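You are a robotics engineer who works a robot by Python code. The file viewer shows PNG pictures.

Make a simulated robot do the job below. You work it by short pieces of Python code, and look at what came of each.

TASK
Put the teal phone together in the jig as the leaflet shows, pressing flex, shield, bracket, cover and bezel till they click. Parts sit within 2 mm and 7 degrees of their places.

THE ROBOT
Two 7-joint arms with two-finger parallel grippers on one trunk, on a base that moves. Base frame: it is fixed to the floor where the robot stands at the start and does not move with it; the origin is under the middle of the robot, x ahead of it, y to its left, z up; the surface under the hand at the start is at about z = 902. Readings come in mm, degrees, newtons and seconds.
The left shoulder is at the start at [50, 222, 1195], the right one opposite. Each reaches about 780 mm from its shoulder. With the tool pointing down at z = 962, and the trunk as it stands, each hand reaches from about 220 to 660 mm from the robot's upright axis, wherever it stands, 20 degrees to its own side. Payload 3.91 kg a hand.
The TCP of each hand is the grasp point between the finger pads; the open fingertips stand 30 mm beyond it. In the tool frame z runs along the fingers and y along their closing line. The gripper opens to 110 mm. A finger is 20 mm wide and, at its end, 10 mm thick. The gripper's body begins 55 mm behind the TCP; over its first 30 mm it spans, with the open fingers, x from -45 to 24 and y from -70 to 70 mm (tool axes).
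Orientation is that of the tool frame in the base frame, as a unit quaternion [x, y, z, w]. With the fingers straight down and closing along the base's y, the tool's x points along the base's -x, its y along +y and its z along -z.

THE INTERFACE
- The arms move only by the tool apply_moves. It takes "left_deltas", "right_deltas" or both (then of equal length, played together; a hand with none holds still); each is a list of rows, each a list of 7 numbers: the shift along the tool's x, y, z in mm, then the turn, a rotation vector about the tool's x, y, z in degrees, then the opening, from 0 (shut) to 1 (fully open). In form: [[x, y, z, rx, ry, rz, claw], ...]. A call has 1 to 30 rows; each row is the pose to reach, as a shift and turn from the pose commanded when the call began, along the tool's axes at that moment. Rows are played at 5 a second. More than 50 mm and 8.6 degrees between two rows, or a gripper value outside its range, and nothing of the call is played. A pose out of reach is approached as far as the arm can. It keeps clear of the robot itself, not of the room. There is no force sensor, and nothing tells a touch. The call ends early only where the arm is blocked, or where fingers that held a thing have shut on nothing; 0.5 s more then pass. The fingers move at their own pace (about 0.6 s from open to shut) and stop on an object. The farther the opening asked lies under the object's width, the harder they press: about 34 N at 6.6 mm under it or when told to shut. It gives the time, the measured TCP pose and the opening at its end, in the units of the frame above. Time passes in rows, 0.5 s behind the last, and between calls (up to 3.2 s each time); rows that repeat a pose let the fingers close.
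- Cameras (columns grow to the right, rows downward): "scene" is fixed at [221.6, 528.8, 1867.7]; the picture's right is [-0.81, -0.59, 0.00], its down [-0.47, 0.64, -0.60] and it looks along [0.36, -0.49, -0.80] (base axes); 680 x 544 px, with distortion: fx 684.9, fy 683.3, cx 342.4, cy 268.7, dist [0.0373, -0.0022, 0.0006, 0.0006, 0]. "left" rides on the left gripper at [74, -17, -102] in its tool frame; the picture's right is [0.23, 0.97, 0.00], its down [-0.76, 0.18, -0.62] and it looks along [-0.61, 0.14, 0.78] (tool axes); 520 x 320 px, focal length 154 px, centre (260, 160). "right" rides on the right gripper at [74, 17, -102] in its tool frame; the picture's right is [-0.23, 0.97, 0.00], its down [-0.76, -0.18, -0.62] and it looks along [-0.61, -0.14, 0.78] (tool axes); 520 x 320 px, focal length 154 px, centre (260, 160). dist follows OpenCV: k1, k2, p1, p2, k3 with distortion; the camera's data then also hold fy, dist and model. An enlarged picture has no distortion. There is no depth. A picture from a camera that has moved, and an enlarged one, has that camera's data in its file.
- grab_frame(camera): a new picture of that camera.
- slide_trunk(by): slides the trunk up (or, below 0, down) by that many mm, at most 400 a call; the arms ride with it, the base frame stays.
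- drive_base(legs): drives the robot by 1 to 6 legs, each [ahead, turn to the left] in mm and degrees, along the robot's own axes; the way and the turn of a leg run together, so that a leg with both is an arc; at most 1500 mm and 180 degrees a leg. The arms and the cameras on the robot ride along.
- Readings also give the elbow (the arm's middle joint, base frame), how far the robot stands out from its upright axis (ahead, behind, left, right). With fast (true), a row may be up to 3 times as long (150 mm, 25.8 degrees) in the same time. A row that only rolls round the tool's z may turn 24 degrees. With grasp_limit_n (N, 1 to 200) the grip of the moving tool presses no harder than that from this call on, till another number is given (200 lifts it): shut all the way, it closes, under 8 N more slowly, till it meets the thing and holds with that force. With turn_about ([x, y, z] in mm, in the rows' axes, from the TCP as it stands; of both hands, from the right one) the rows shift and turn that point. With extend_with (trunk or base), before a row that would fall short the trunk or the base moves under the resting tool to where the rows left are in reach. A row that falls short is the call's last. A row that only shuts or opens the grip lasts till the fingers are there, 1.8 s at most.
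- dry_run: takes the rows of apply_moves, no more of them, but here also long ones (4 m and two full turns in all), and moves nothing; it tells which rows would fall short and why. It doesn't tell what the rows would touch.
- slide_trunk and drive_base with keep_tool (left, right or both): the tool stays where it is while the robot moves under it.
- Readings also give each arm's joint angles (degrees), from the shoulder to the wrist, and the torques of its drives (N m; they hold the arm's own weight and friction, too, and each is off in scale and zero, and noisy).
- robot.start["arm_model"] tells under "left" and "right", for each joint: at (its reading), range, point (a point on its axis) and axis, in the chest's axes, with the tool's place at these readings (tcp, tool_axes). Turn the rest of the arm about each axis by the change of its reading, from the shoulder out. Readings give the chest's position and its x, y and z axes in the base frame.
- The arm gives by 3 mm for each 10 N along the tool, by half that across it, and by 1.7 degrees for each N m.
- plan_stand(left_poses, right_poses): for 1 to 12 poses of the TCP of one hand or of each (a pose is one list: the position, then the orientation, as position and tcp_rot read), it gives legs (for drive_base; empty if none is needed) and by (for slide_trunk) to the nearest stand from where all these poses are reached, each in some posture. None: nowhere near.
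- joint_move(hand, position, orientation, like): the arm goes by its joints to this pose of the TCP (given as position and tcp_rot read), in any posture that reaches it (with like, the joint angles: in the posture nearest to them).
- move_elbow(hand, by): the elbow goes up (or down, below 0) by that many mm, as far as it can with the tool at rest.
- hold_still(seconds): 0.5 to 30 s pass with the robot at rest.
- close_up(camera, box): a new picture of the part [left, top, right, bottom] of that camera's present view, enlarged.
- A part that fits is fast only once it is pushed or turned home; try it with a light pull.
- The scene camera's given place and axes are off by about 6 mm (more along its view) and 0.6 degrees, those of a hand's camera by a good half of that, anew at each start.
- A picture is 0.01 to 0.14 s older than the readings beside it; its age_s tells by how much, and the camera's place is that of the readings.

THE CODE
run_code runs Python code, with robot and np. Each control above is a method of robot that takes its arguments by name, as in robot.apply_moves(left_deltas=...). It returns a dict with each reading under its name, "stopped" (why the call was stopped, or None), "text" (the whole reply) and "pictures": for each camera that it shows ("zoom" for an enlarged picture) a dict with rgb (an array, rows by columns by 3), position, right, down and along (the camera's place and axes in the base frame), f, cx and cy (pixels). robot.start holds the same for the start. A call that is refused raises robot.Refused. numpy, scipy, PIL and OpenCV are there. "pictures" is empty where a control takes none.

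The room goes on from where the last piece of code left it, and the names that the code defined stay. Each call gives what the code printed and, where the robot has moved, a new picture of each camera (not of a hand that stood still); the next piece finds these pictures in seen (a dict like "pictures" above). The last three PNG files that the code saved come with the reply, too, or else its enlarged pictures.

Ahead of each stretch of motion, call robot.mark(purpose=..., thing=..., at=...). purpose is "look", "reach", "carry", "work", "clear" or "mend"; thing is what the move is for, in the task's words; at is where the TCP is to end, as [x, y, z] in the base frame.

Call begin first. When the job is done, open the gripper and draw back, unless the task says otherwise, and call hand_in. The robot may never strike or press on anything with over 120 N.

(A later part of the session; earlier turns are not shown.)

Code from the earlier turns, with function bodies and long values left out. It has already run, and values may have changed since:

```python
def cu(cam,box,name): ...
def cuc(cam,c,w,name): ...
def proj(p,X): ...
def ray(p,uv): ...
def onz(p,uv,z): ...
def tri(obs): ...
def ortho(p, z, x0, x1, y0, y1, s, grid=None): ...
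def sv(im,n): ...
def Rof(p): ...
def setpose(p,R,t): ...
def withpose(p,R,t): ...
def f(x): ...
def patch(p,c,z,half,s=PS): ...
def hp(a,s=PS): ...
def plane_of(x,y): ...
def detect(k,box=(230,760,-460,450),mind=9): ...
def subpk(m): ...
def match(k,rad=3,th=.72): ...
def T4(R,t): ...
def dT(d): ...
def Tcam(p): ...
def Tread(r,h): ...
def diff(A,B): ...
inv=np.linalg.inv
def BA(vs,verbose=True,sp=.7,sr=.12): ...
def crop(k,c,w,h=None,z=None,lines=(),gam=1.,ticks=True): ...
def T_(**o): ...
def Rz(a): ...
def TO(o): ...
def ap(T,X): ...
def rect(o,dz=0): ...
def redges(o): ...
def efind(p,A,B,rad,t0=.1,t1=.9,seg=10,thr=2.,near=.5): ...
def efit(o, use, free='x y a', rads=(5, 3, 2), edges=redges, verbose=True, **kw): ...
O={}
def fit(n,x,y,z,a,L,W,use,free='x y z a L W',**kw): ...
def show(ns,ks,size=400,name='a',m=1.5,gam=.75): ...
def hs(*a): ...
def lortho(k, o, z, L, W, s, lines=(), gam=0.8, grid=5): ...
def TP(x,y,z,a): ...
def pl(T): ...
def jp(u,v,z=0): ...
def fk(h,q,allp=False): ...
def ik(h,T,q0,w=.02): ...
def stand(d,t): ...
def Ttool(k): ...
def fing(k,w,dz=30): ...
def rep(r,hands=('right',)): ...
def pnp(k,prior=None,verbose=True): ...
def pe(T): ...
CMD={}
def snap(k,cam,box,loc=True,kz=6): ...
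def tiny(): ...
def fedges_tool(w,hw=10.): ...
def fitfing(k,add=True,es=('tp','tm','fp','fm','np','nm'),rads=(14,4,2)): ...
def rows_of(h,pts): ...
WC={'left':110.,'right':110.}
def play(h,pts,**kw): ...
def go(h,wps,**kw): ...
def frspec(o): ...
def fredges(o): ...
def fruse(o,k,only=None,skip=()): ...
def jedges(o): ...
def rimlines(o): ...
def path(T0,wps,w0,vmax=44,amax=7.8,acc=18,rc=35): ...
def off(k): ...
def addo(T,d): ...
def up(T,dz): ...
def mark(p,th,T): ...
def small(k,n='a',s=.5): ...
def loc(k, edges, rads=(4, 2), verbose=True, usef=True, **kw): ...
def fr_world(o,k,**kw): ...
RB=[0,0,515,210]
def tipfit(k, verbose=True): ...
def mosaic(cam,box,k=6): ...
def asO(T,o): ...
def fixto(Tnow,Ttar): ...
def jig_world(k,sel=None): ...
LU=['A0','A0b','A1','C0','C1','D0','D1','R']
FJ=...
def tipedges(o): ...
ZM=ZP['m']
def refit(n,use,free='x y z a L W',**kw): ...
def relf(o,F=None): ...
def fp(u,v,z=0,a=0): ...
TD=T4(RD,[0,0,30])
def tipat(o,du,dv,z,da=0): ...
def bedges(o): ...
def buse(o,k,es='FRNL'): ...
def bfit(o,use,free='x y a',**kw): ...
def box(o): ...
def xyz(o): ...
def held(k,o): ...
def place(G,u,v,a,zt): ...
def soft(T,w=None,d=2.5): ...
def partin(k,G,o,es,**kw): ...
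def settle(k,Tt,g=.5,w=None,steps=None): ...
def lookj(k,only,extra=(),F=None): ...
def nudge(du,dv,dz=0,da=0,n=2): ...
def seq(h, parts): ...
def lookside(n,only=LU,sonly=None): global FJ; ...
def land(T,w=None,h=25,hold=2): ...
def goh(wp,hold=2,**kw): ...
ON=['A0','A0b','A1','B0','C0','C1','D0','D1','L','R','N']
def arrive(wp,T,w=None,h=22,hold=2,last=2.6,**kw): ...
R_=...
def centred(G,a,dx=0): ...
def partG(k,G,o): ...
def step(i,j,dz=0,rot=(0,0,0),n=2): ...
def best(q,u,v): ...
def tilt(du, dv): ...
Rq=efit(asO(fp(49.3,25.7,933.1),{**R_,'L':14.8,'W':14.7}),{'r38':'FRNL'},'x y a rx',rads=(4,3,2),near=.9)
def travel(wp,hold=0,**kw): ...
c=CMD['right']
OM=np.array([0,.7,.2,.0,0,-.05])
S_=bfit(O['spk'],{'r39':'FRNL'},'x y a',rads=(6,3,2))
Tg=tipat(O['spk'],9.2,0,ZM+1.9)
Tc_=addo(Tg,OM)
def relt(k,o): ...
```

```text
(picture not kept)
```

```python
c=addo(CMD['right'],np.r_[Rz(-27.2)@[0,1.2,0],0,0,0])
r=play('right',[(c,31),(c,0)],grasp_limit_n=6)
snap('r41','right',RB); q=relt('r41',S_)
S2=bfit(S_,{'r41':['F','N',('R',.55,.9),('L',.1,.45)]},'x y a',rads=(10,4,2)); G=held('r41',S2)
lookside('41',LU+['B0','F'])
sv(hs(crop('r41',xyz(S2),300,z=1.7,lines=box(S2)),crop('l41',fp(58,22,931)[:3,3],200,z=2.5,gam=.7),crop('s41',fp(58,22,931)[:3,3],200,z=2.5,gam=.7)),'a')
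```

```text
t 64.6 stopped None chest [51.6, 12.8, 1194.8]
right [422.0, -287.3, 940.4] [  0.08   0.14 -27.18] w 26.4 q [81.0, 123.9, -100.7, 134.7, -99.2, 73.7, -111.9] tq [-0.82, 1.2, 4.87, 0.53, -0.18, -0.11, 0.04]
  cmd [ 421.93 -286.99  939.97    0.      0.    -27.25] 0 rows 2
  !! ["right joints allow a turn about the tool's z of: [290.0, -60.0]"]
r41 pnp n 33 med 0.28 inl 27
  seen [ 421.48 -288.98  939.63    0.03    0.16  -27.28] -read [-0.52 -1.68 -0.77 -0.04  0.05 -0.09] -cmd [-0.44 -1.99 -0.34  0.1   0.13 -0.02]
tip rel part (z over mat) {'x': 9.31, 'y': -0.13, 'z': 1.76, 'a': -0.07, 'ry': 0.16, 'rx': 0.03}
{'x': 413.39, 'y': -284.78, 'z': np.float64(911.47), 'a': -27.2, 'L': 25.7, 'W': 26.7, 'h': 3.6}
    r41.F:12/1.0/1.0 r41.Nb:13/0.1/0.1 r41.R:5/-0.1/0.1 r41.Lb:5/-0.1/0.1
in tip frame {'x': -9.03, 'y': 0.01, 'z': 1.82, 'a': 0.08, 'ry': -0.16, 'rx': -0.03}
{'x': 444.52, 'y': 203.25, 'z': 934.4, 'a': -9.74, 'L': 162, 'W': 76, 'hr': 3.2, 'hf': 5.3, 'A0': -52, 'A1': -50, 'B0': 32, 'B1': 34, 'C0': 6, 'C1': 8, 'D0': -25, 'D1': -23, 'E0': 14, 'E1': 16, 'Y': 59, 'r0': 41, 'r1': 57, 's0': 18, 's1': 34, 'ry': 0, 'rx': 0}
    l41.A0f:22/-0.0/0.0 l41.A0bf:11/0.1/0.1 l41.A1t:29/0.2/0.2 l41.B0f:23/-0.1/0.1 l41.C0t:10/0.2/0.2 l41.C1f:10/-0.5/0.5 l41.D0t:31/0.3/0.3 l41.D1f:31/-0.5/0.5 l41.F:27/-0.5/0.6 l41.R:40/-0.5/0.5 s41.A0f:14/0.2/0.2 s41.A0bf:8/0.3/0.3 s41.A1t:20/0.0/0.1 s41.B0f:19/-0.0/0.0 s41.C0t:8/-0.2/0.2 s41.C1f:8/0.0/0.0 s41.D0t:29/-0.1/0.1 s41.D1f:29/0.1/0.1 s41.F:25/-0.3/0.3 s41.R:40/0.1/0.1
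frame moved {'x': 0.04, 'y': -0.02, 'z': 0.0, 'a': -0.02, 'ry': 0.0, 'rx': 0.0}
at 65 s; pictures: scene, right, a.png
```

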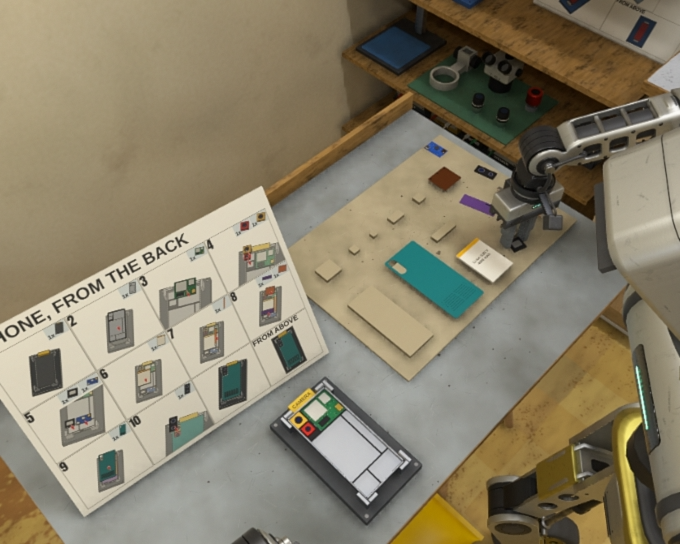

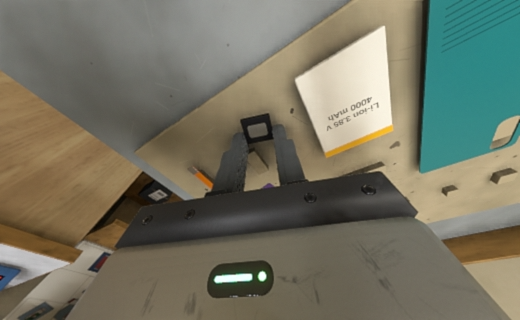

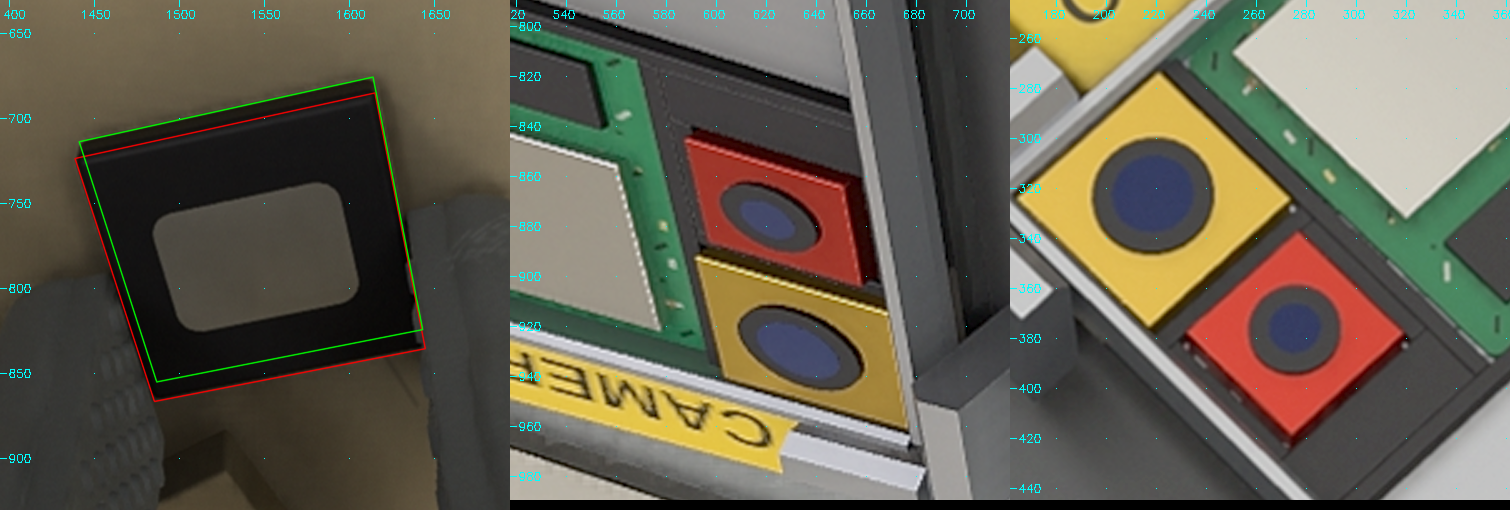

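```python
G=centred(G,0,-.08)
OJ=np.array([.2,.7,.15,.04,-.03,-.03])
Tp=place(G,-65.65,22.15,0,935.1); c=CMD['right']; mark('carry','speaker',Tp); Tc_=addo(Tp,OJ)
r=travel([(up(c,35),None),(TP(465,-150,990,-21),None),(TP(420,120,990,-12),None),(up(Tc_,24),None),(up(Tc_,12),None,14),(up(Tc_,6),None,6)],hold=1)
ON2=['A1','B0','D0','D1','L','R','N','C0']
lookj('r42',ON2); S42=partG('r42',G,S2)
sv(crop('r42',xyz(S42),500,z=1.4,lines=box(S42)[:1]),'a')
```

```text
t 68.4 stopped None chest [51.9, 13.5, 1195.4]
right [391.3, 233.8, 970.5] [-0.11 -0.01 -9.64] w 26.4 q [84.7, 10.0, -90.5, 92.0, -95.3, 88.9, -59.1] tq [12.43, -0.22, 7.1, 0.25, -0.16, -0.13, -0.03]
  cmd [392.74 235.29 971.25   0.04  -0.02  -9.77] 0.0 rows 19
  !! ["right joints allow a turn about the tool's z of: [240.0, -110.0]"]
r42 loc feat 55 0.12 edges 0.1 -0.2 0.2 -0.1
  seen [391.8  233.45 970.07  -0.08  -0.08  -9.67] -read [ 0.5  -0.35 -0.43  0.02 -0.08 -0.03] -cmd [-0.93 -1.83 -1.18 -0.13 -0.04  0.09]
part {'x': -66.14, 'y': 20.86, 'z': 7.48, 'a': 0.06, 'ry': -0.08, 'rx': -0.08} tip z 940.07
at 68 s; pictures: scene, right, a.png
```

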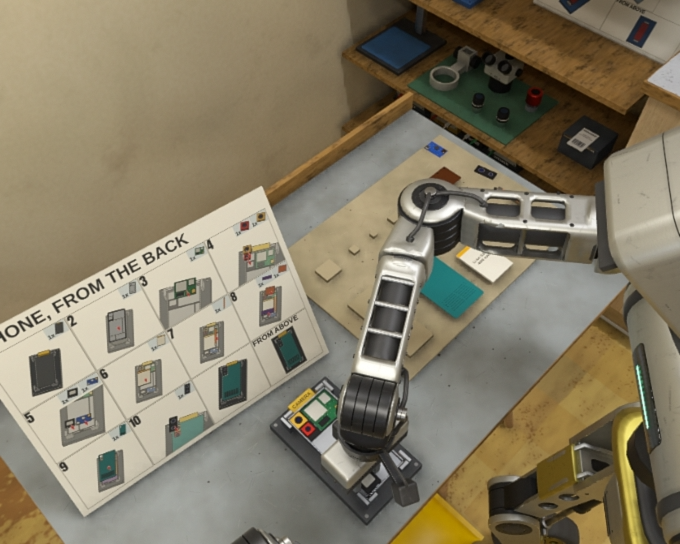

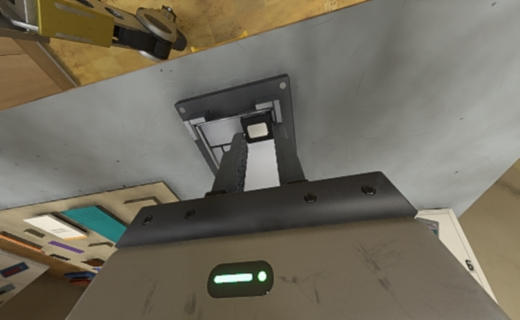

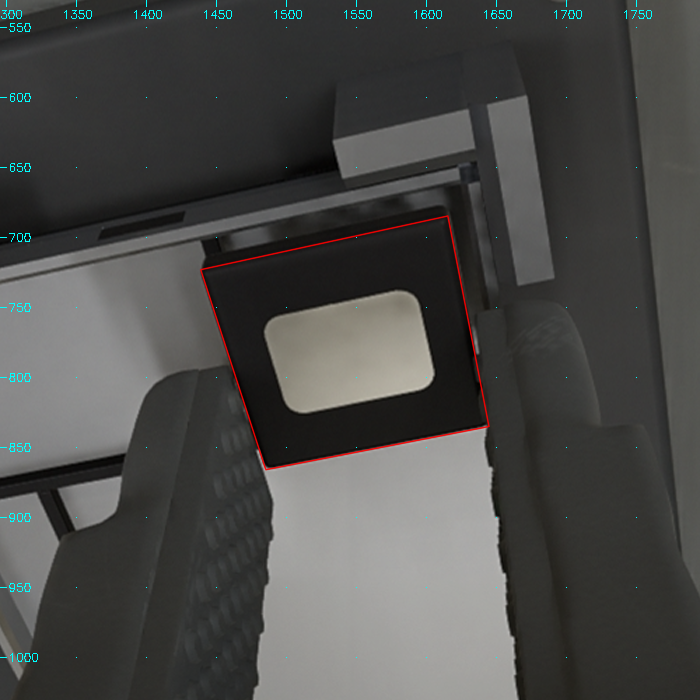

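```python
def lower(du,dv,dz,hold=2,da=0,fr=(.6,.25,0)):
    Tn=addo(CMD['right'],np.r_[Rz(FJ['a'])@[du,dv,dz],0,0,da]); w=WC['right']
    return play('right',[(up(Tn,-dz*s),w) for s in list(fr)+[0]*hold])
r=lower(.45,.85,-5.6)
lookj('r43',ON2+['A0']); S43=partG('r43',G,S2)
sv(crop('r43',xyz(S43),300,z=2,lines=box(S43)[:1],gam=.7),'a')
```

```text
t 69.5 stopped None chest [51.9, 13.5, 1195.4]
right [393.8, 236.4, 964.1] [-0.01  0.11 -9.64] w 26.4 q [84.2, 9.8, -90.9, 91.5, -95.7, 88.3, -59.5] tq [12.46, -0.09, 7.1, 0.31, -0.1, -0.04, 0.0]
  cmd [393.32 236.05 965.65   0.04  -0.02  -9.77] 0.0 rows 5
  !! ["right joints allow a turn about the tool's z of: [240.0, -110.0]"]
r43 loc feat 55 0.11 edges 0.3 0.1 -0.1 0.1 0.2 -0.1
  seen [393.09 234.69 964.92  -0.05  -0.06  -9.6 ] -read [-0.71 -1.71  0.82 -0.07 -0.17  0.04] -cmd [-0.23 -1.36 -0.73 -0.1  -0.02  0.17]
part {'x': -65.09, 'y': 22.3, 'z': 2.33, 'a': 0.14, 'ry': -0.06, 'rx': -0.05} tip z 934.92
at 70 s; pictures: scene, right, a.png
```

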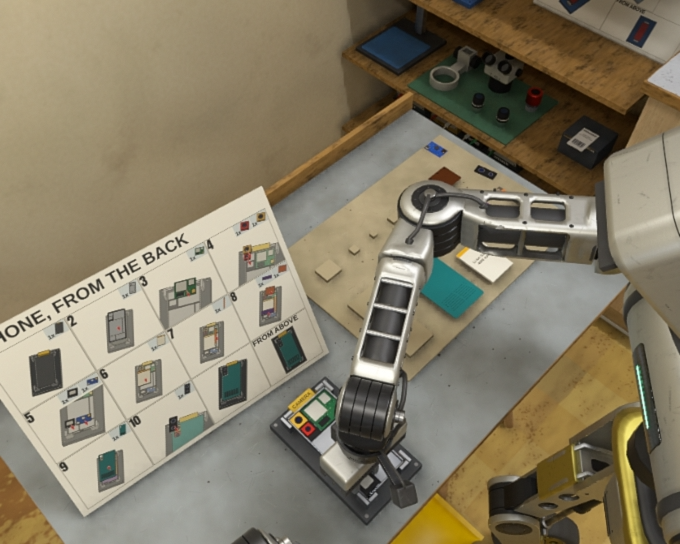

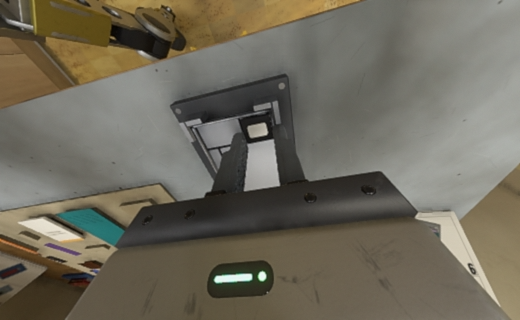

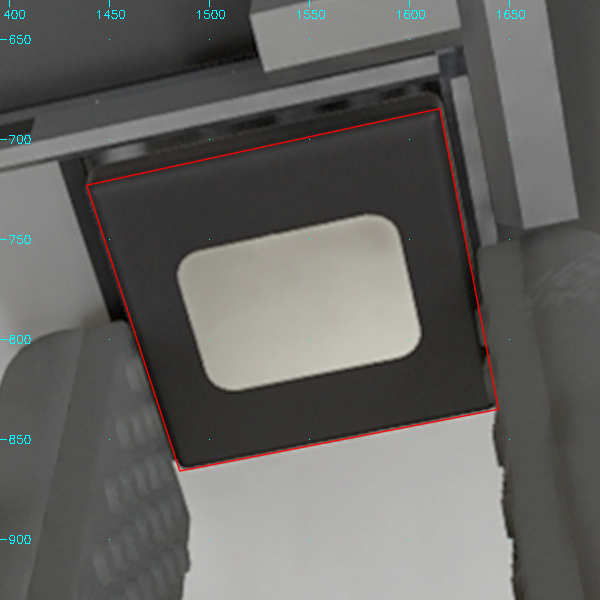

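```python
r=step(0,0,0,rot=tilt(-.52,0),n=3)
lookj('r44',ON2+['A0']); S44=partG('r44',G,S2); tiny()
```

```text
t 70.2 stopped None chest [51.9, 13.5, 1195.4]
right [393.0, 235.9, 965.1] [ 0.06  0.7  -9.64] w 26.4 q [84.1, 10.1, -90.5, 91.2, -95.3, 88.2, -60.0] tq [12.29, -0.27, 6.99, 0.22, -0.09, -0.05, 0.03]
  cmd [393.32 236.05 965.65   0.04   1.    -9.77] 0.0 rows 3
  !! ["right joints allow a turn about the tool's z of: [230.0, -110.0]"]
r44 loc feat 49 0.11 edges 0.3 -0.0 -0.1 0.4 0.2 -0.1
  seen [393.32 234.76 965.63  -0.05   0.66  -9.6 ] -read [ 0.32 -1.14  0.53 -0.11 -0.02  0.04] -cmd [ 0.   -1.29 -0.02 -0.15 -0.33  0.17]
part {'x': -65.22, 'y': 22.41, 'z': 3.15, 'a': 0.13, 'ry': 0.66, 'rx': -0.05} tip z 935.63
at 70 s; pictures: scene, z.png
```

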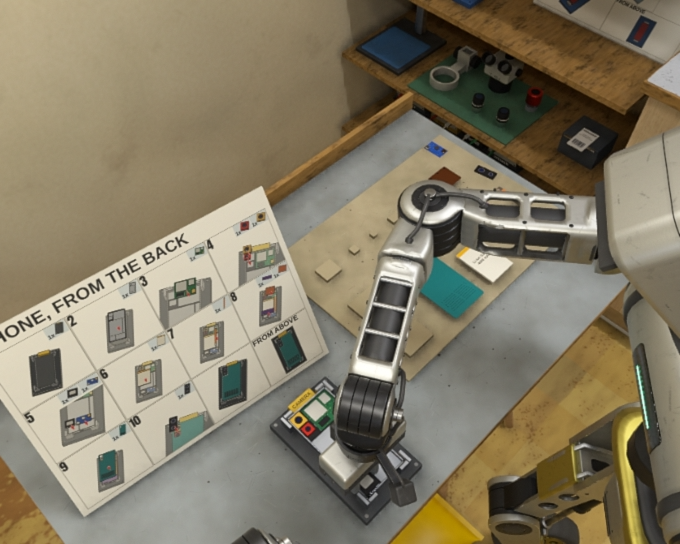

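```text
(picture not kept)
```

```python
c=CMD['right']; mark('clear','speaker',up(c,25))
r=play('right',[(c,32)])
lookj('r45',ON2+['A0'])
gr=efit(asO(TO(S2)@T4(np.eye(3),[0,0,.1]),dict(L=12.5,W=17.5)),{'r41':[(e,.25,.75) for e in 'FRNL']},'x y L W',rads=(6,3,2)); print(np.round((inv(TO(S2))@TO(gr))[:3,3],2))
gq=efit(asO(fp(-65.3,22.3,932.8),gr),{'r45':[(e,.25,.75) for e in 'FRNL']},'x y z a',rads=(6,3,2)); print(relf(gq))
sv(crop('r45',xyz(gq),300,z=2,lines=[rect(gq)],gam=.7),'a')
```

```text
t 70.8 stopped None chest [51.9, 13.5, 1195.4]
right [393.2, 235.7, 965.0] [ 0.36  1.18 -9.52] w 31.5 q [83.9, 10.4, -90.4, 91.5, -95.3, 87.9, -60.1] tq [12.33, 0.1, 7.03, 0.41, -0.06, -0.05, 0.01]
  cmd [393.32 236.05 965.65   0.04   1.    -9.77] 32 rows 1
  !! ["right joints allow a turn about the tool's z of: [230.0, -110.0]"]
r45 loc feat 47 0.13 edges 0.3 -0.0 0.0 -0.1 0.1 -0.1
  seen [393.49 234.58 965.6    0.32   1.02  -9.61] -read [ 0.29 -1.12  0.6  -0.07 -0.15 -0.08] -cmd [ 0.17 -1.47 -0.05  0.27 -0.03  0.16]
{'L': 12.34, 'W': 17.3, 'x': 413.49, 'y': -284.9, 'z': np.float64(911.57), 'a': np.float64(-27.2), 'ry': np.float64(0.0), 'rx': np.float64(0.0)}
    r41.F:5/-0.0/0.0 r41.R:3/0.0/0.0 r41.N:5/-0.0/0.0 r41.L:3/-0.0/0.0
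[ 0.14 -0.07  0.1 ]
{'L': 12.34, 'W': 17.3, 'x': 383.8, 'y': 236.09, 'z': 932.5, 'a': -8.78, 'ry': np.float64(0.0), 'rx': np.float64(0.0)}
    r45.F:5/-0.0/0.0 r45.R:3/0.0/0.0 r45.N:5/-0.0/0.0 r45.L:3/0.0/0.0
{'x': -65.4, 'y': 22.09, 'z': -1.9, 'a': 0.96, 'ry': 0.0, 'rx': 0.0}
at 71 s; pictures: scene, right, a.png
```

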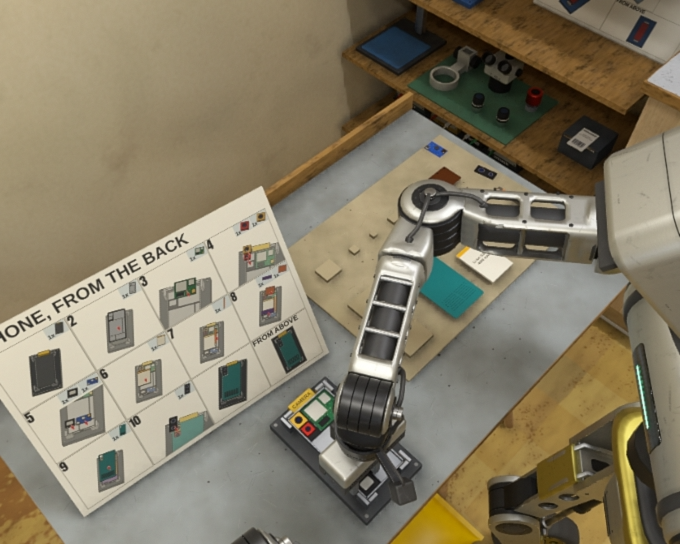

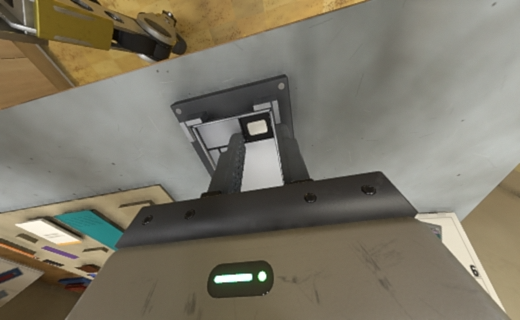

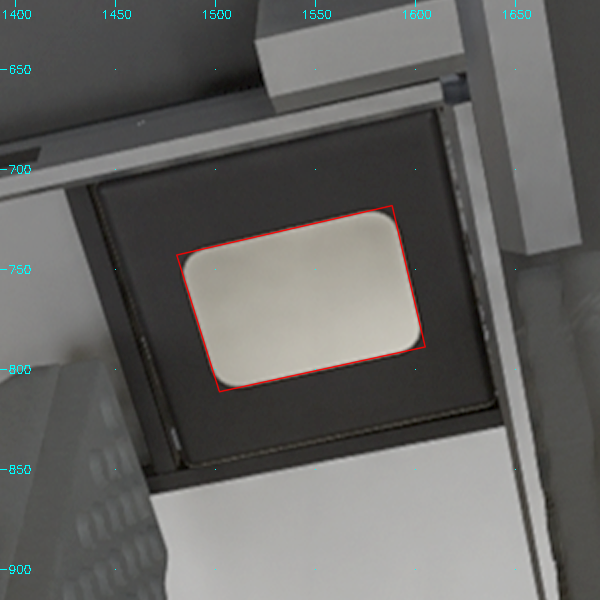

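```python
O['sub'].update(L=41,W=26,z=ZM+1)
c=CMD['right']; r=go('right',[(up(c,14),None)])
Tg=tipat(O['sub'],4,0,ZM-.6,180); mark('reach','sub-board',Tg); Tc_=addo(Tg,OM)
r=travel([(TP(410,170,995,-25),33),(TP(560,-180,1000,-115),33),(up(Tc_,32),33),(up(Tc_,14),33,16),(up(Tc_,8),33,7)])
snap('r46','right',RB); print(pe(Tg)); print(detect('r46'))
B_=bfit(O['sub'],{'r46':'FRNL'},'x y a',rads=(8,3,2)); relt('r46',B_)
sv(crop('r46',xyz(B_),400,z=2,lines=box(B_)),'a')
```

```text
t 71.5 stopped None chest [51.9, 13.5, 1195.4]
right [392.4, 236.0, 981.7] [ 0.27  0.94 -9.53] w 31.5 q [85.3, 10.5, -89.3, 91.9, -93.9, 89.2, -59.9] tq [12.56, 0.15, 7.13, 0.32, 0.02, 0.03, 0.02]
  cmd [393.32 236.05 979.65   0.04   1.    -9.77] 32.0 rows 2
  !! ["right joints allow a turn about the tool's z of: [230.0, -110.0]"]
t 77.6 stopped None chest [51.9, 13.6, 1195.4]
right [661.6, -412.6, 946.4] [  0.01  -0.11 171.98] w 31.5 q [70.4, 86.9, -81.9, 59.1, -84.9, 79.8, 8.7] tq [5.29, 3.16, 5.54, -0.52, 0.02, -0.15, -0.04]
  cmd [ 661.56 -413.92  945.47    0.      0.    172.07] 33.0 rows 28
  !! ["right joints allow a turn about the tool's z of: [160.0, -180.0]"]
r46 pnp n 20 med 0.23 inl 18
  seen [ 661.89 -414.09  946.48   -0.02   -0.07  171.97] -read [ 0.29 -1.49  0.08  0.02 -0.05 -0.  ] -cmd [ 0.33 -0.18  1.01  0.03  0.07 -0.1 ]
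[ 661.56 -414.62  937.27    0.      0.    172.12]
27
{'x': 657.67, 'y': -414.26, 'z': np.float64(908.87), 'a': -7.95, 'L': 41, 'W': 26, 'h': 1}
    r46.Fb:12/0.1/0.1 r46.Rb:16/-0.2/0.2 r46.N:10/0.2/0.2 r46.L:15/-0.2/0.3
tip rel part (z over mat) {'x': 4.12, 'y': 0.76, 'z': 8.61, 'a': 179.93, 'ry': -0.07, 'rx': -0.02}
at 78 s; pictures: scene, right, a.png
```

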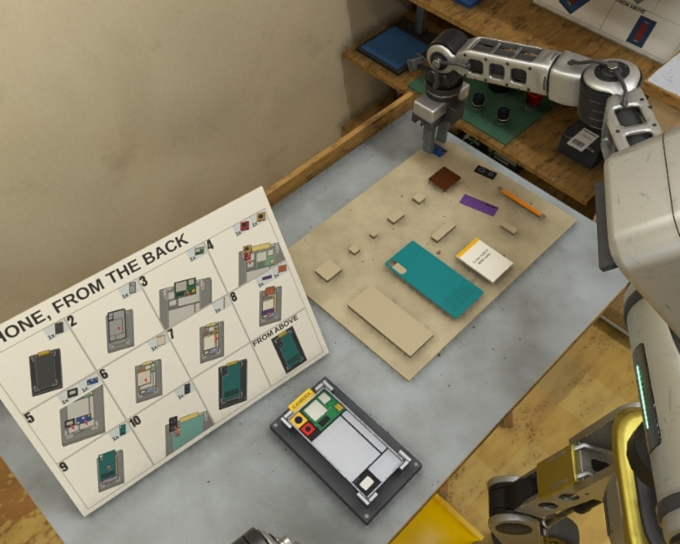

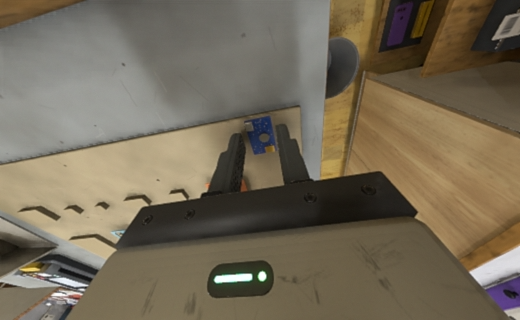

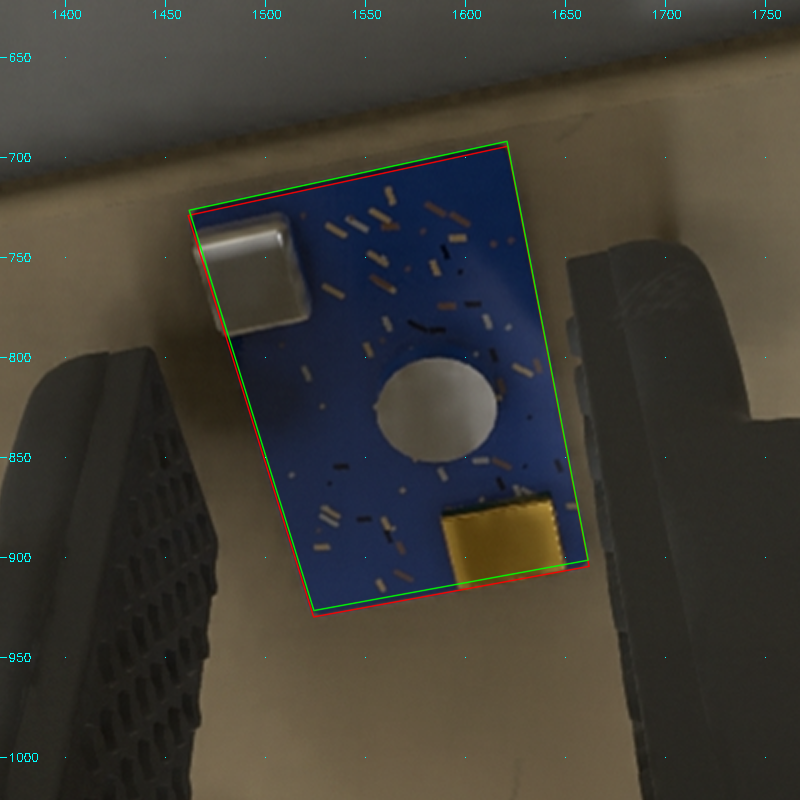

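```python
r=lower(0,-.5,-8.3,hold=1,fr=(.6,.3,.1,0))
snap('r47','right',RB); q=relt('r47',B_)
B2=bfit(B_,{'r47':'FRNL'},'x y a',rads=(8,3,2)); tiny()
```

```text
t 78.6 stopped None chest [51.5, 13.6, 1196.9]
right [662.6, -413.8, 939.2] [ -0.11  -0.12 171.98] w 31.5 q [69.3, 86.4, -82.5, 58.2, -83.9, 78.2, 8.3] tq [5.07, 3.48, 4.88, -0.74, -0.4, -0.35, -0.02]
  cmd [ 661.47 -414.41  937.17    0.      0.    172.07] 33.0 rows 5
  !! ["right joints allow a turn about the tool's z of: [160.0, -180.0]"]
r47 pnp n 25 med 0.5 inl 19
  seen [ 661.81 -414.42  937.9    -0.09   -0.08  171.95] -read [-0.79 -0.62 -1.3  -0.03 -0.04 -0.03] -cmd [ 0.34 -0.01  0.73  0.1   0.07 -0.13]
tip rel part (z over mat) {'x': 4.08, 'y': 0.46, 'z': 0.03, 'a': 179.9, 'ry': -0.08, 'rx': -0.09}
{'x': 657.67, 'y': -414.19, 'z': np.float64(908.87), 'a': -7.95, 'L': 41, 'W': 26, 'h': 1}
    r47.Fb:12/0.1/0.1 r47.Rb:16/-0.1/0.1 r47.N:11/0.3/0.4 r47.L:16/-0.2/0.3
at 79 s; pictures: scene, right, z.png
```

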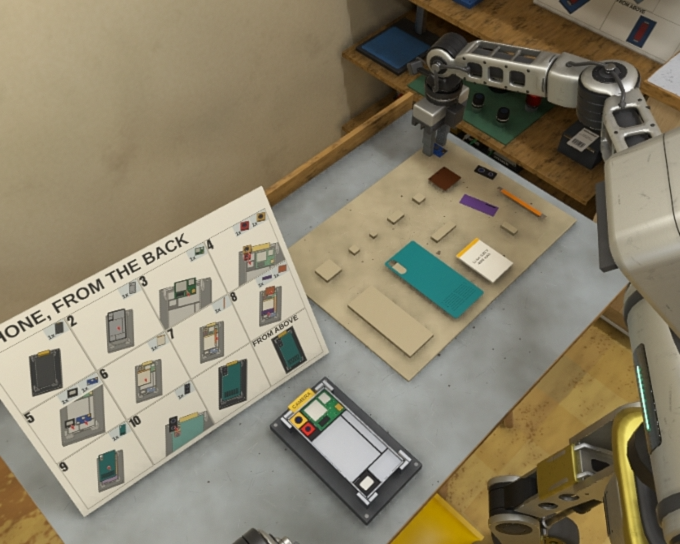

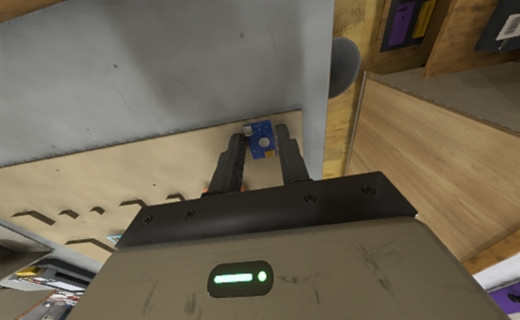

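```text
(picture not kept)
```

```python
r=play('right',[(CMD['right'],0)],grasp_limit_n=7)
snap('r48','right',RB); q=relt('r48',B_)
B2=bfit(B_,{'r48':['F','N',('R',.03,.18),('L',.03,.2)]},'x y a',rads=(8,3,2)); G=held('r48',B2)
lookside('48',['A0','A1','D0','D1','R','B0','F'])
gq=efit(gq,{k:[(e,.25,.75) for e in 'FRNL'] for k in['r45','l48','s48']},'x y z a rx ry',rads=(5,3,2)); print(relf(gq))
sv(hs(crop('r48',xyz(B2),300,z=1.7,lines=box(B2)),crop('l48',fp(-65,18,931)[:3,3],300,z=1.7,gam=.6),crop('s48',fp(-65,18,931)[:3,3],220,z=2.3,gam=.6)),'a')
```

```text
t 79.6 stopped None chest [51.7, 13.2, 1196.8]
right [662.2, -415.3, 938.9] [ -0.1   -0.24 171.85] w 25.4 q [69.3, 86.3, -82.5, 58.1, -84.1, 78.4, 8.3] tq [5.53, 2.8, 5.4, -0.38, 0.0, -0.37, 0.0]
  cmd [ 661.47 -414.41  937.17    0.      0.    172.07] 0 rows 1
  !! ["right joints allow a turn about the tool's z of: [160.0, -180.0]"]
r48 pnp n 24 med 0.26 inl 22
  seen [ 662.16 -415.36  937.95    0.01   -0.11  171.8 ] -read [-0.04 -0.06 -0.95 -0.13 -0.11 -0.05] -cmd [ 0.68 -0.95  0.78  0.    0.11 -0.27]
tip rel part (z over mat) {'x': 4.54, 'y': -0.47, 'z': 0.08, 'a': 179.76, 'ry': -0.11, 'rx': 0.01}
{'x': 657.45, 'y': -414.8, 'z': np.float64(908.87), 'a': -8.41, 'L': 41, 'W': 26, 'h': 1}
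    r48.Fb:12/0.1/0.1 r48.N:11/0.3/0.3 r48.Rb:3/0.0/0.1 r48.L:3/-0.0/0.1
in tip frame {'x': 4.68, 'y': 0.11, 'z': 0.91, 'a': 179.78, 'ry': -0.11, 'rx': 0.01}
{'x': 444.52, 'y': 203.25, 'z': 934.4, 'a': -9.72, 'L': 162, 'W': 76, 'hr': 3.2, 'hf': 5.3, 'A0': -52, 'A1': -50, 'B0': 32, 'B1': 34, 'C0': 6, 'C1': 8, 'D0': -25, 'D1': -23, 'E0': 14, 'E1': 16, 'Y': 59, 'r0': 41, 'r1': 57, 's0': 18, 's1': 34, 'ry': 0, 'rx': 0}
    l48.A0f:22/-0.0/0.0 l48.A1t:29/0.2/0.2 l48.B0f:22/-0.1/0.1 l48.D0t:31/0.2/0.2 l48.D1f:31/-0.5/0.5 l48.F:27/-0.6/0.6 l48.R:40/-0.5/0.5 s48.A0f:14/0.2/0.2 s48.A1t:20/0.1/0.1 s48.B0f:19/0.0/0.0 s48.D0t:29/-0.1/0.1 s48.D1f:29/0.1/0.1 s48.F:25/-0.3/0.3 s48.R:40/0.1/0.1
frame moved {'x': -0.0, 'y': -0.0, 'z': 0.0, 'a': 0.01, 'ry': 0.0, 'rx': 0.0}
{'L': 12.34, 'W': 17.3, 'x': 383.55, 'y': 236.2, 'z': 933.08, 'a': -8.62, 'ry': 0.7, 'rx': 0.63}
    r45.F:5/-0.0/0.0 r45.R:3/0.2/0.2 r45.N:5/-0.1/0.1 r45.L:3/0.2/0.2 l48.F:5/0.1/0.1 l48.R:3/-0.1/0.1 l48.N:5/0.1/0.1 l48.L:3/-0.0/0.2 s48.F:3/0.1/0.1 s48.R:2/0.2/0.2 s48.N:3/0.2/0.2 s48.L:2/0.1/0.1
{'x': -65.66, 'y': 22.17, 'z': -1.32, 'a': 1.11, 'ry': 0.7, 'rx': 0.63}
at 80 s; pictures: scene, right, a.png
```

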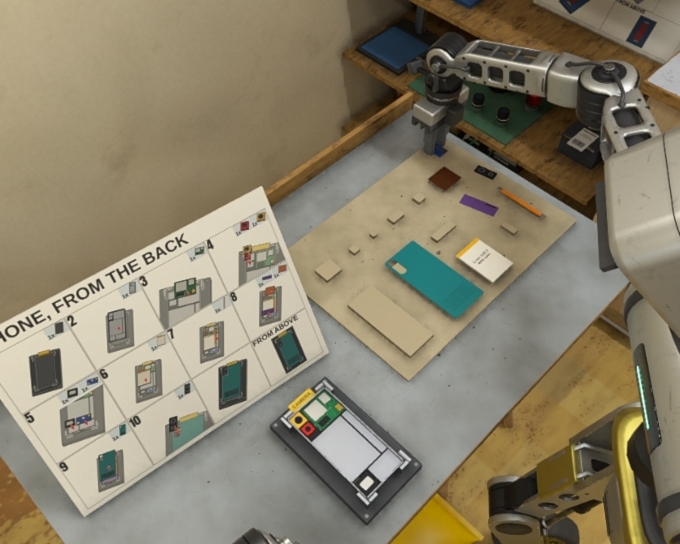

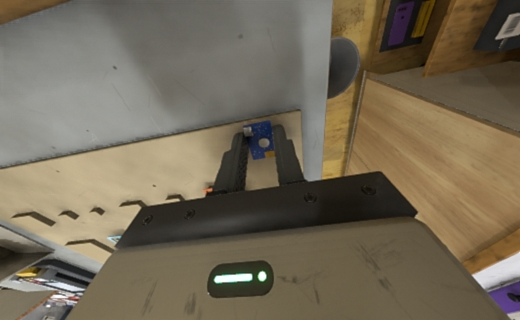

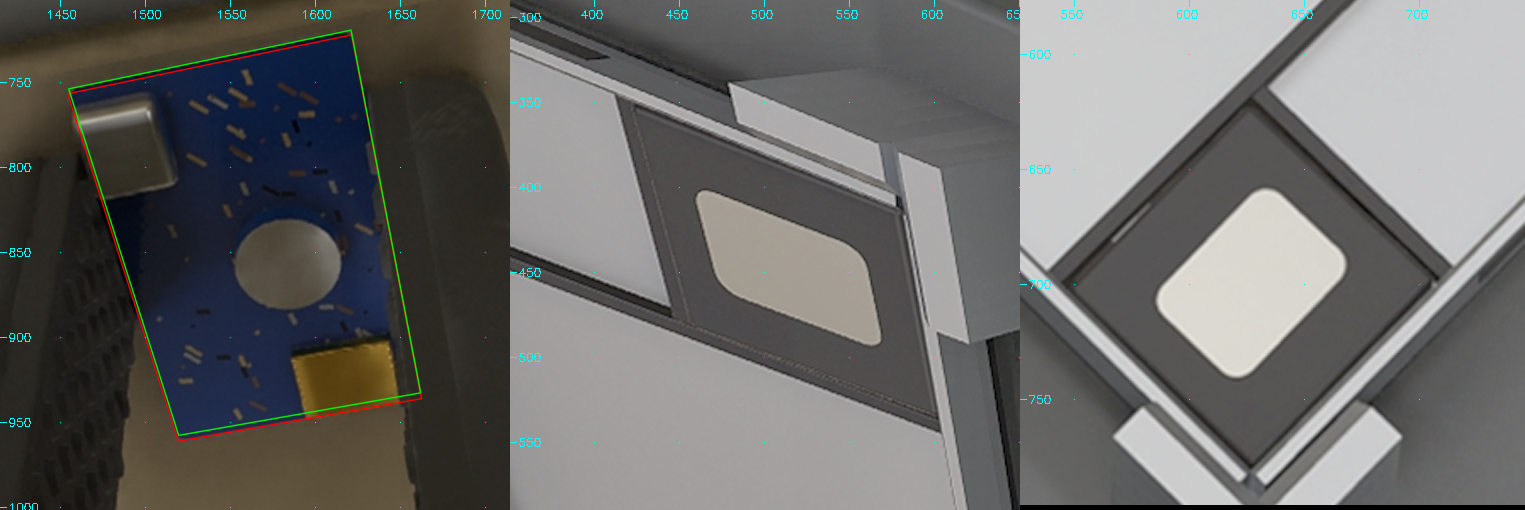

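```python
G=centred(G,180,0)
OJ=np.array([.2,1.1,.2,.04,-.03,-.05])
Tp=place(G,-65.65,-15.15,90,935.1); c=CMD['right']; mark('carry','sub-board',Tp); Tc_=addo(Tp,OJ); print(pe(Tp))
r=travel([(up(c,6),None,8),(up(c,35),None),(TP(560,-200,995,-160),None),(TP(420,110,995,-106),None),(up(Tc_,24),None),(up(Tc_,12),None,14),(up(Tc_,6),None,6)],hold=1)
ON3=['A1','B0','D0','D1','L','R','F']
lookj('r49',ON3,jig_world('',['NL','FL','FR'])); B49=partG('r49',G,B2)
sv(crop('r49',xyz(B49),500,z=1.4,lines=box(B49)[:1]),'a')
```

```text
[377.99 204.03 965.1    0.     0.   -99.72]
t 84.1 stopped None chest [51.5, 12.1, 1195.5]
right [379.9, 205.3, 970.4] [  0.09  -0.07 -99.82] w 25.4 q [78.3, 14.2, -83.8, 100.8, -100.5, 95.4, 34.4] tq [11.94, 0.22, 7.03, 0.68, -0.2, -0.12, -0.02]
  cmd [378.19 205.13 971.3    0.02   0.04 -99.77] 0.0 rows 22
  !! ["right joints allow a turn about the tool's z of: [140.0, -200.0]"]
r49 loc feat 24 0.12 edges 0.1 0.2 -0.1 0.1 -0.6 -0.1 -0.1 -0.1 0.0 0.6 0.2 -0.1 -0.0 -0.2 0.3 0.1 -0.4 -0.2 0.2 -0.0 -0.1 -0.2 -0.3 -0.4 -0.2 -0.1 -0.1
  seen [379.07 204.64 971.07  -0.04  -0.12 -99.69] -read [-0.83 -0.66  0.67 -0.02  0.14  0.13] -cmd [ 0.88 -0.5  -0.23 -0.15  0.09  0.08]
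part {'x': -64.7, 'y': -14.43, 'z': 7.59, 'a': 90.03, 'ry': 0.12, 'rx': 0.04} tip z 941.07
at 84 s; pictures: scene, right, a.png
```

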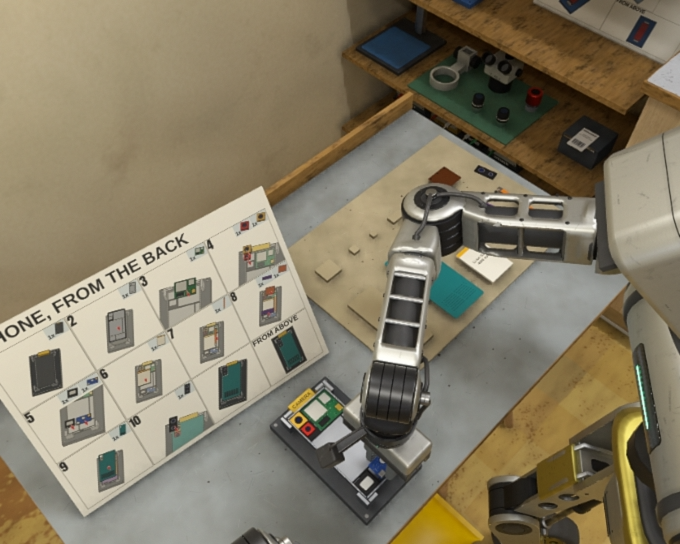

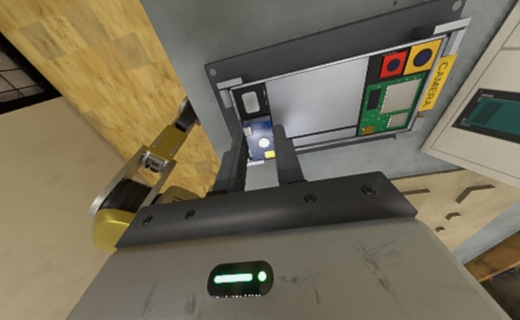

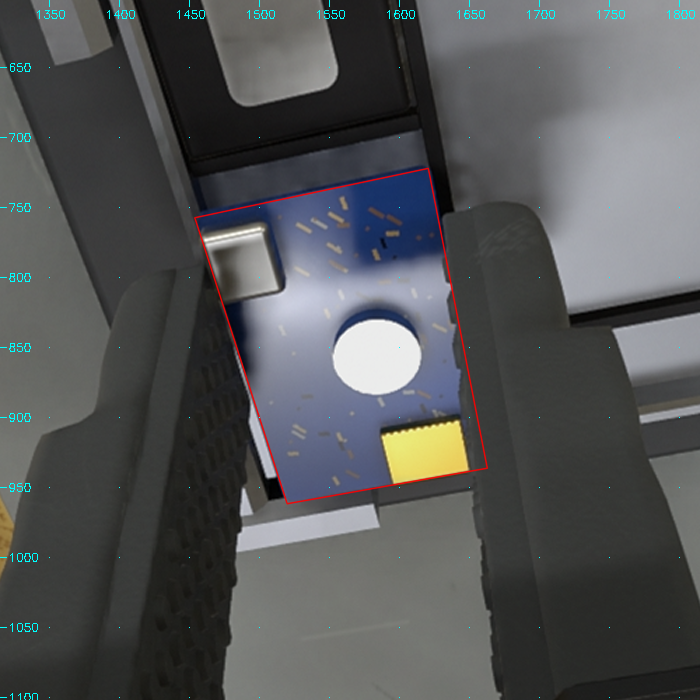

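```python
r=lower(-.75,-.7,-6.0,hold=3)
lookj('r50',ON3,jig_world('',['NL','FL','FR'])); B50=partG('r50',G,B2); tiny()
```

```text
t 85.4 stopped None chest [51.5, 11.9, 1195.5]
right [377.5, 203.4, 965.7] [  0.09  -0.07 -99.82] w 25.4 q [77.8, 14.3, -84.2, 101.4, -101.1, 94.9, 34.8] tq [11.9, 0.01, 6.99, 0.75, -0.1, -0.04, 0.01]
  cmd [377.33 204.57 965.3    0.02   0.04 -99.77] 0.0 rows 6
  !! ["right joints allow a turn about the tool's z of: [140.0, -200.0]"]
r50 loc feat 21 0.11 edges 0.1 0.0 -0.1 0.1 -0.7 -0.1 -0.0 -0.1 0.1 0.6 0.3 -0.1 0.0 0.0 0.3 0.0 -0.4 -0.2 0.2 0.1 -0.1 -0.2 -0.4 -0.6 -0.4 -0.0 -0.1
  seen [376.73 202.98 966.1   -0.04  -0.05 -99.71] -read [-0.77 -0.42  0.4   0.04  0.12  0.11] -cmd [-0.6  -1.59  0.8  -0.08  0.08  0.07]
part {'x': -66.73, 'y': -16.42, 'z': 2.62, 'a': 90.02, 'ry': 0.05, 'rx': 0.04} tip z 936.1
at 85 s; pictures: scene, right, z.png
```

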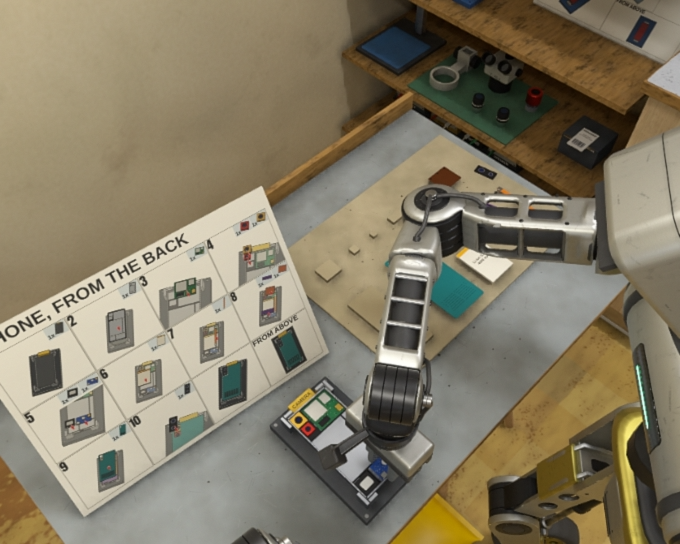

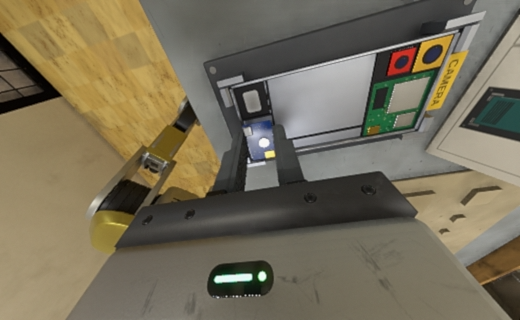

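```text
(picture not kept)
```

```python
r=step(1.15,0,-.7,n=4)
lookj('r51',ON3,jig_world('',['NL','FL','FR'])); B51=partG('r51',G,B2); tiny()
```

```text
t 86.3 stopped None chest [51.5, 11.9, 1195.5]
right [378.3, 204.4, 964.1] [  0.09  -0.07 -99.82] w 25.4 q [77.7, 14.3, -84.3, 101.1, -101.2, 94.8, 34.6] tq [11.83, -0.48, 6.98, 0.75, -0.13, -0.03, 0.01]
  cmd [378.33 205.13 964.6    0.02   0.04 -99.77] 0.0 rows 4
  !! ["right joints allow a turn about the tool's z of: [140.0, -200.0]"]
r51 loc feat 20 0.14 edges 0.2 0.1 -0.1 0.1 -0.7 -0.1 -0.0 -0.1 0.0 0.6 0.2 -0.1 0.0 0.0 0.4 0.1 -0.4 -0.2 0.2 0.1 -0.1 -0.2 -0.3 -0.5 -0.3 -0.1 -0.1
  seen [377.67 203.56 965.06  -0.05  -0.07 -99.73] -read [-0.63 -0.84  0.96  0.03  0.13  0.08] -cmd [-0.66 -1.57  0.46 -0.1   0.09  0.04]
part {'x': -65.91, 'y': -15.71, 'z': 1.58, 'a': 89.99, 'ry': 0.07, 'rx': 0.05} tip z 935.06
at 86 s; pictures: scene, z.png
```

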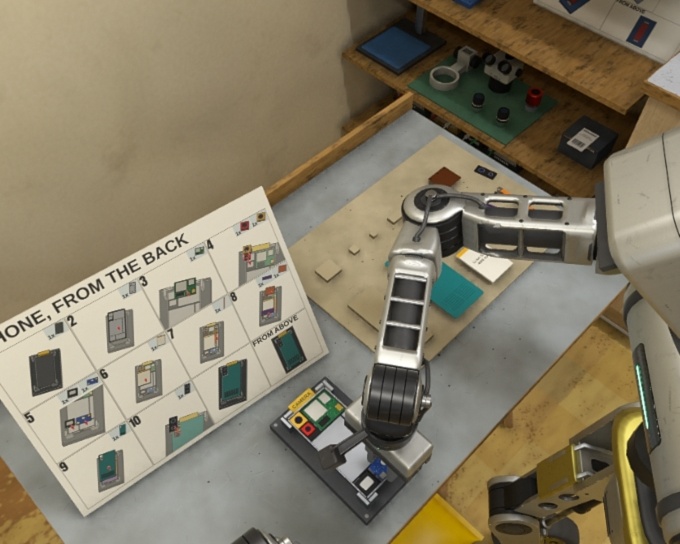

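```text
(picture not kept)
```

```python
c=CMD['right']; mark('clear','sub-board',up(c,25))
r=play('right',[(c,31)])
lookj('r52',ON3,jig_world('',['NL','FL','FR']))
Bq=asO(fp(-65.6,-15.3,930.1,90),B2)
sv(crop('r52',xyz(Bq),320,z=2.6,lines=box(Bq)[:1],gam=.8),'a')
```

```text
t 86.9 stopped None chest [51.5, 11.9, 1195.5]
right [378.2, 204.4, 964.1] [  0.09  -0.07 -99.82] w 31.6 q [77.7, 14.3, -84.3, 101.1, -101.2, 94.8, 34.6] tq [11.87, -0.27, 6.94, 0.67, -0.11, -0.04, 0.0]
  cmd [378.33 205.13 964.6    0.02   0.04 -99.77] 31 rows 1
  !! ["right joints allow a turn about the tool's z of: [140.0, -200.0]"]
r52 loc feat 21 0.15 edges 0.1 0.1 -0.1 0.1 -0.8 -0.1 -0.0 -0.1 0.0 0.6 0.2 -0.1 -0.0 -0.1 0.3 0.1 -0.4 -0.2 0.2 0.1 -0.1 -0.2 -0.4 -0.5 -0.3 -0.1 -0.2
  seen [377.59 203.58 965.07  -0.05  -0.06 -99.72] -read [-0.61 -0.82  0.97  0.04  0.13  0.1 ] -cmd [-0.75 -1.55  0.47 -0.09  0.09  0.05]
at 87 s; pictures: scene, right, a.png
```

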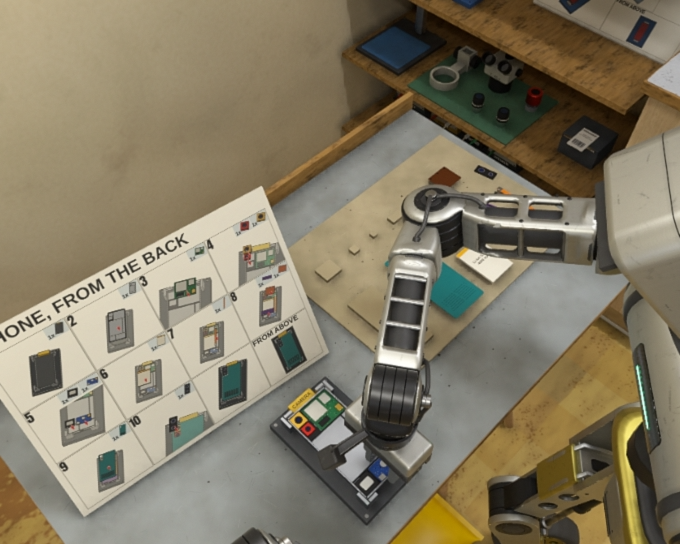

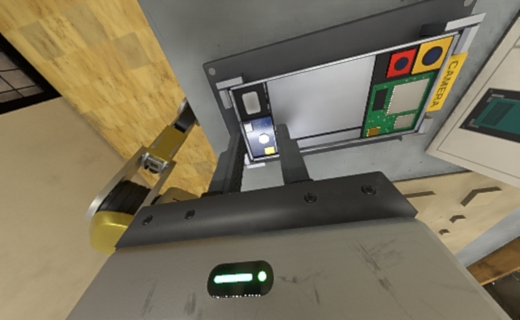

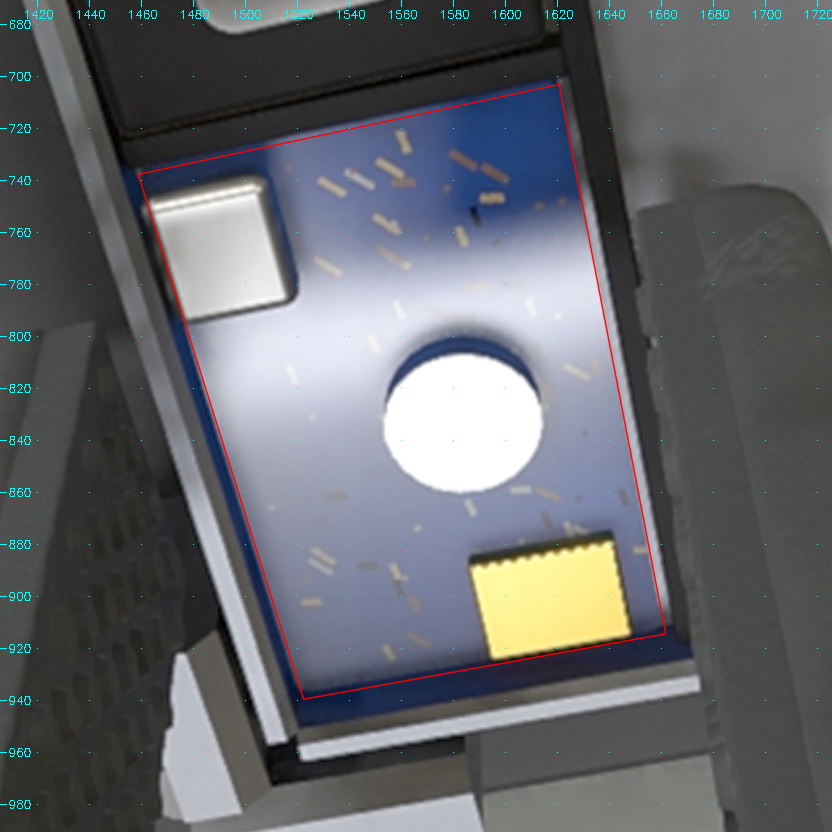

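```python
O['batt'].update(h=4.2,z=ZM+12.2)
c=CMD['right']; r=go('right',[(up(c,14),None)])
OM=np.array([0.2,1.4,.3,.0,-.05,-.0])
Tg=tipat(O['batt'],0,0,ZM+10.1); mark('reach','battery',Tg); Tc_=addo(Tg,OM)
r=travel([(TP(400,150,995,-88),50),(TP(455,-60,1000,-42),66),(up(Tc_,32),66),(up(Tc_,14),66,16),(up(Tc_,8),66,7)])
snap('r53','right',RB); print(pe(Tg)); print(detect('r53'))
A_=bfit(O['batt'],{'r53':'FRNL','r1':'FRNL','r2':'FRNL'},'x y z a L W h',rads=(8,3,2)); relt('r53',A_)
sv(crop('r53',xyz(A_),800,z=.8,lines=box(A_)),'a')
```

```text
t 87.8 stopped None chest [51.5, 11.9, 1195.5]
right [378.6, 204.6, 978.9] [  0.07   0.09 -99.82] w 31.6 q [78.9, 14.3, -83.2, 101.5, -99.7, 96.1, 34.9] tq [12.01, -0.23, 6.97, 0.49, -0.09, -0.02, 0.01]
  cmd [378.33 205.13 978.6    0.02   0.04 -99.77] 31.0 rows 2
  !! ["right joints allow a turn about the tool's z of: [140.0, -200.0]"]
t 91.4 stopped None chest [52.9, 12.8, 1196.7]
right [441.3, -212.8, 954.3] [-0.24  0.1  -9.18] w 64.4 q [72.6, 108.2, -88.8, 137.7, -97.8, 75.9, -111.1] tq [1.57, 1.81, 4.96, 0.7, -0.15, -0.07, 0.04]
  cmd [ 441.37 -212.59  956.27    0.01   -0.05   -9.28] 66.0 rows 16
  !! ["right joints allow a turn about the tool's z of: [280.0, -60.0]"]
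r53 pnp n 27 med 0.3 inl 20
  seen [ 440.94 -213.98  955.01   -0.19    0.06   -9.25] -read [-0.36 -1.18  0.71  0.04 -0.04 -0.08] -cmd [-0.43 -1.39 -1.26 -0.17  0.14  0.03]
[ 441.17 -213.99  947.97    0.      0.     -9.28]
51
{'x': 441.23, 'y': -214.04, 'z': 920.14, 'a': -9.29, 'L': 80.72, 'W': 57.71, 'h': 3.66}
    r53.F:22/-0.2/0.2 r53.R:32/-0.1/0.1 r53.Nb:30/0.1/0.1 r53.L:34/0.0/0.0 r1.F:15/0.0/0.1 r1.R:24/0.1/0.1 r1.Nb:18/-0.3/0.3 r1.Lb:21/-0.1/0.1 r2.F:14/0.3/0.3 r2.R:32/0.0/0.0 r2.N:18/-0.7/0.7 r2.Lb:32/-0.0/0.0
tip rel part (z over mat) {'x': -0.33, 'y': -0.09, 'z': 17.14, 'a': 0.04, 'ry': 0.06, 'rx': -0.19}
at 91 s; pictures: scene, right, a.png
```

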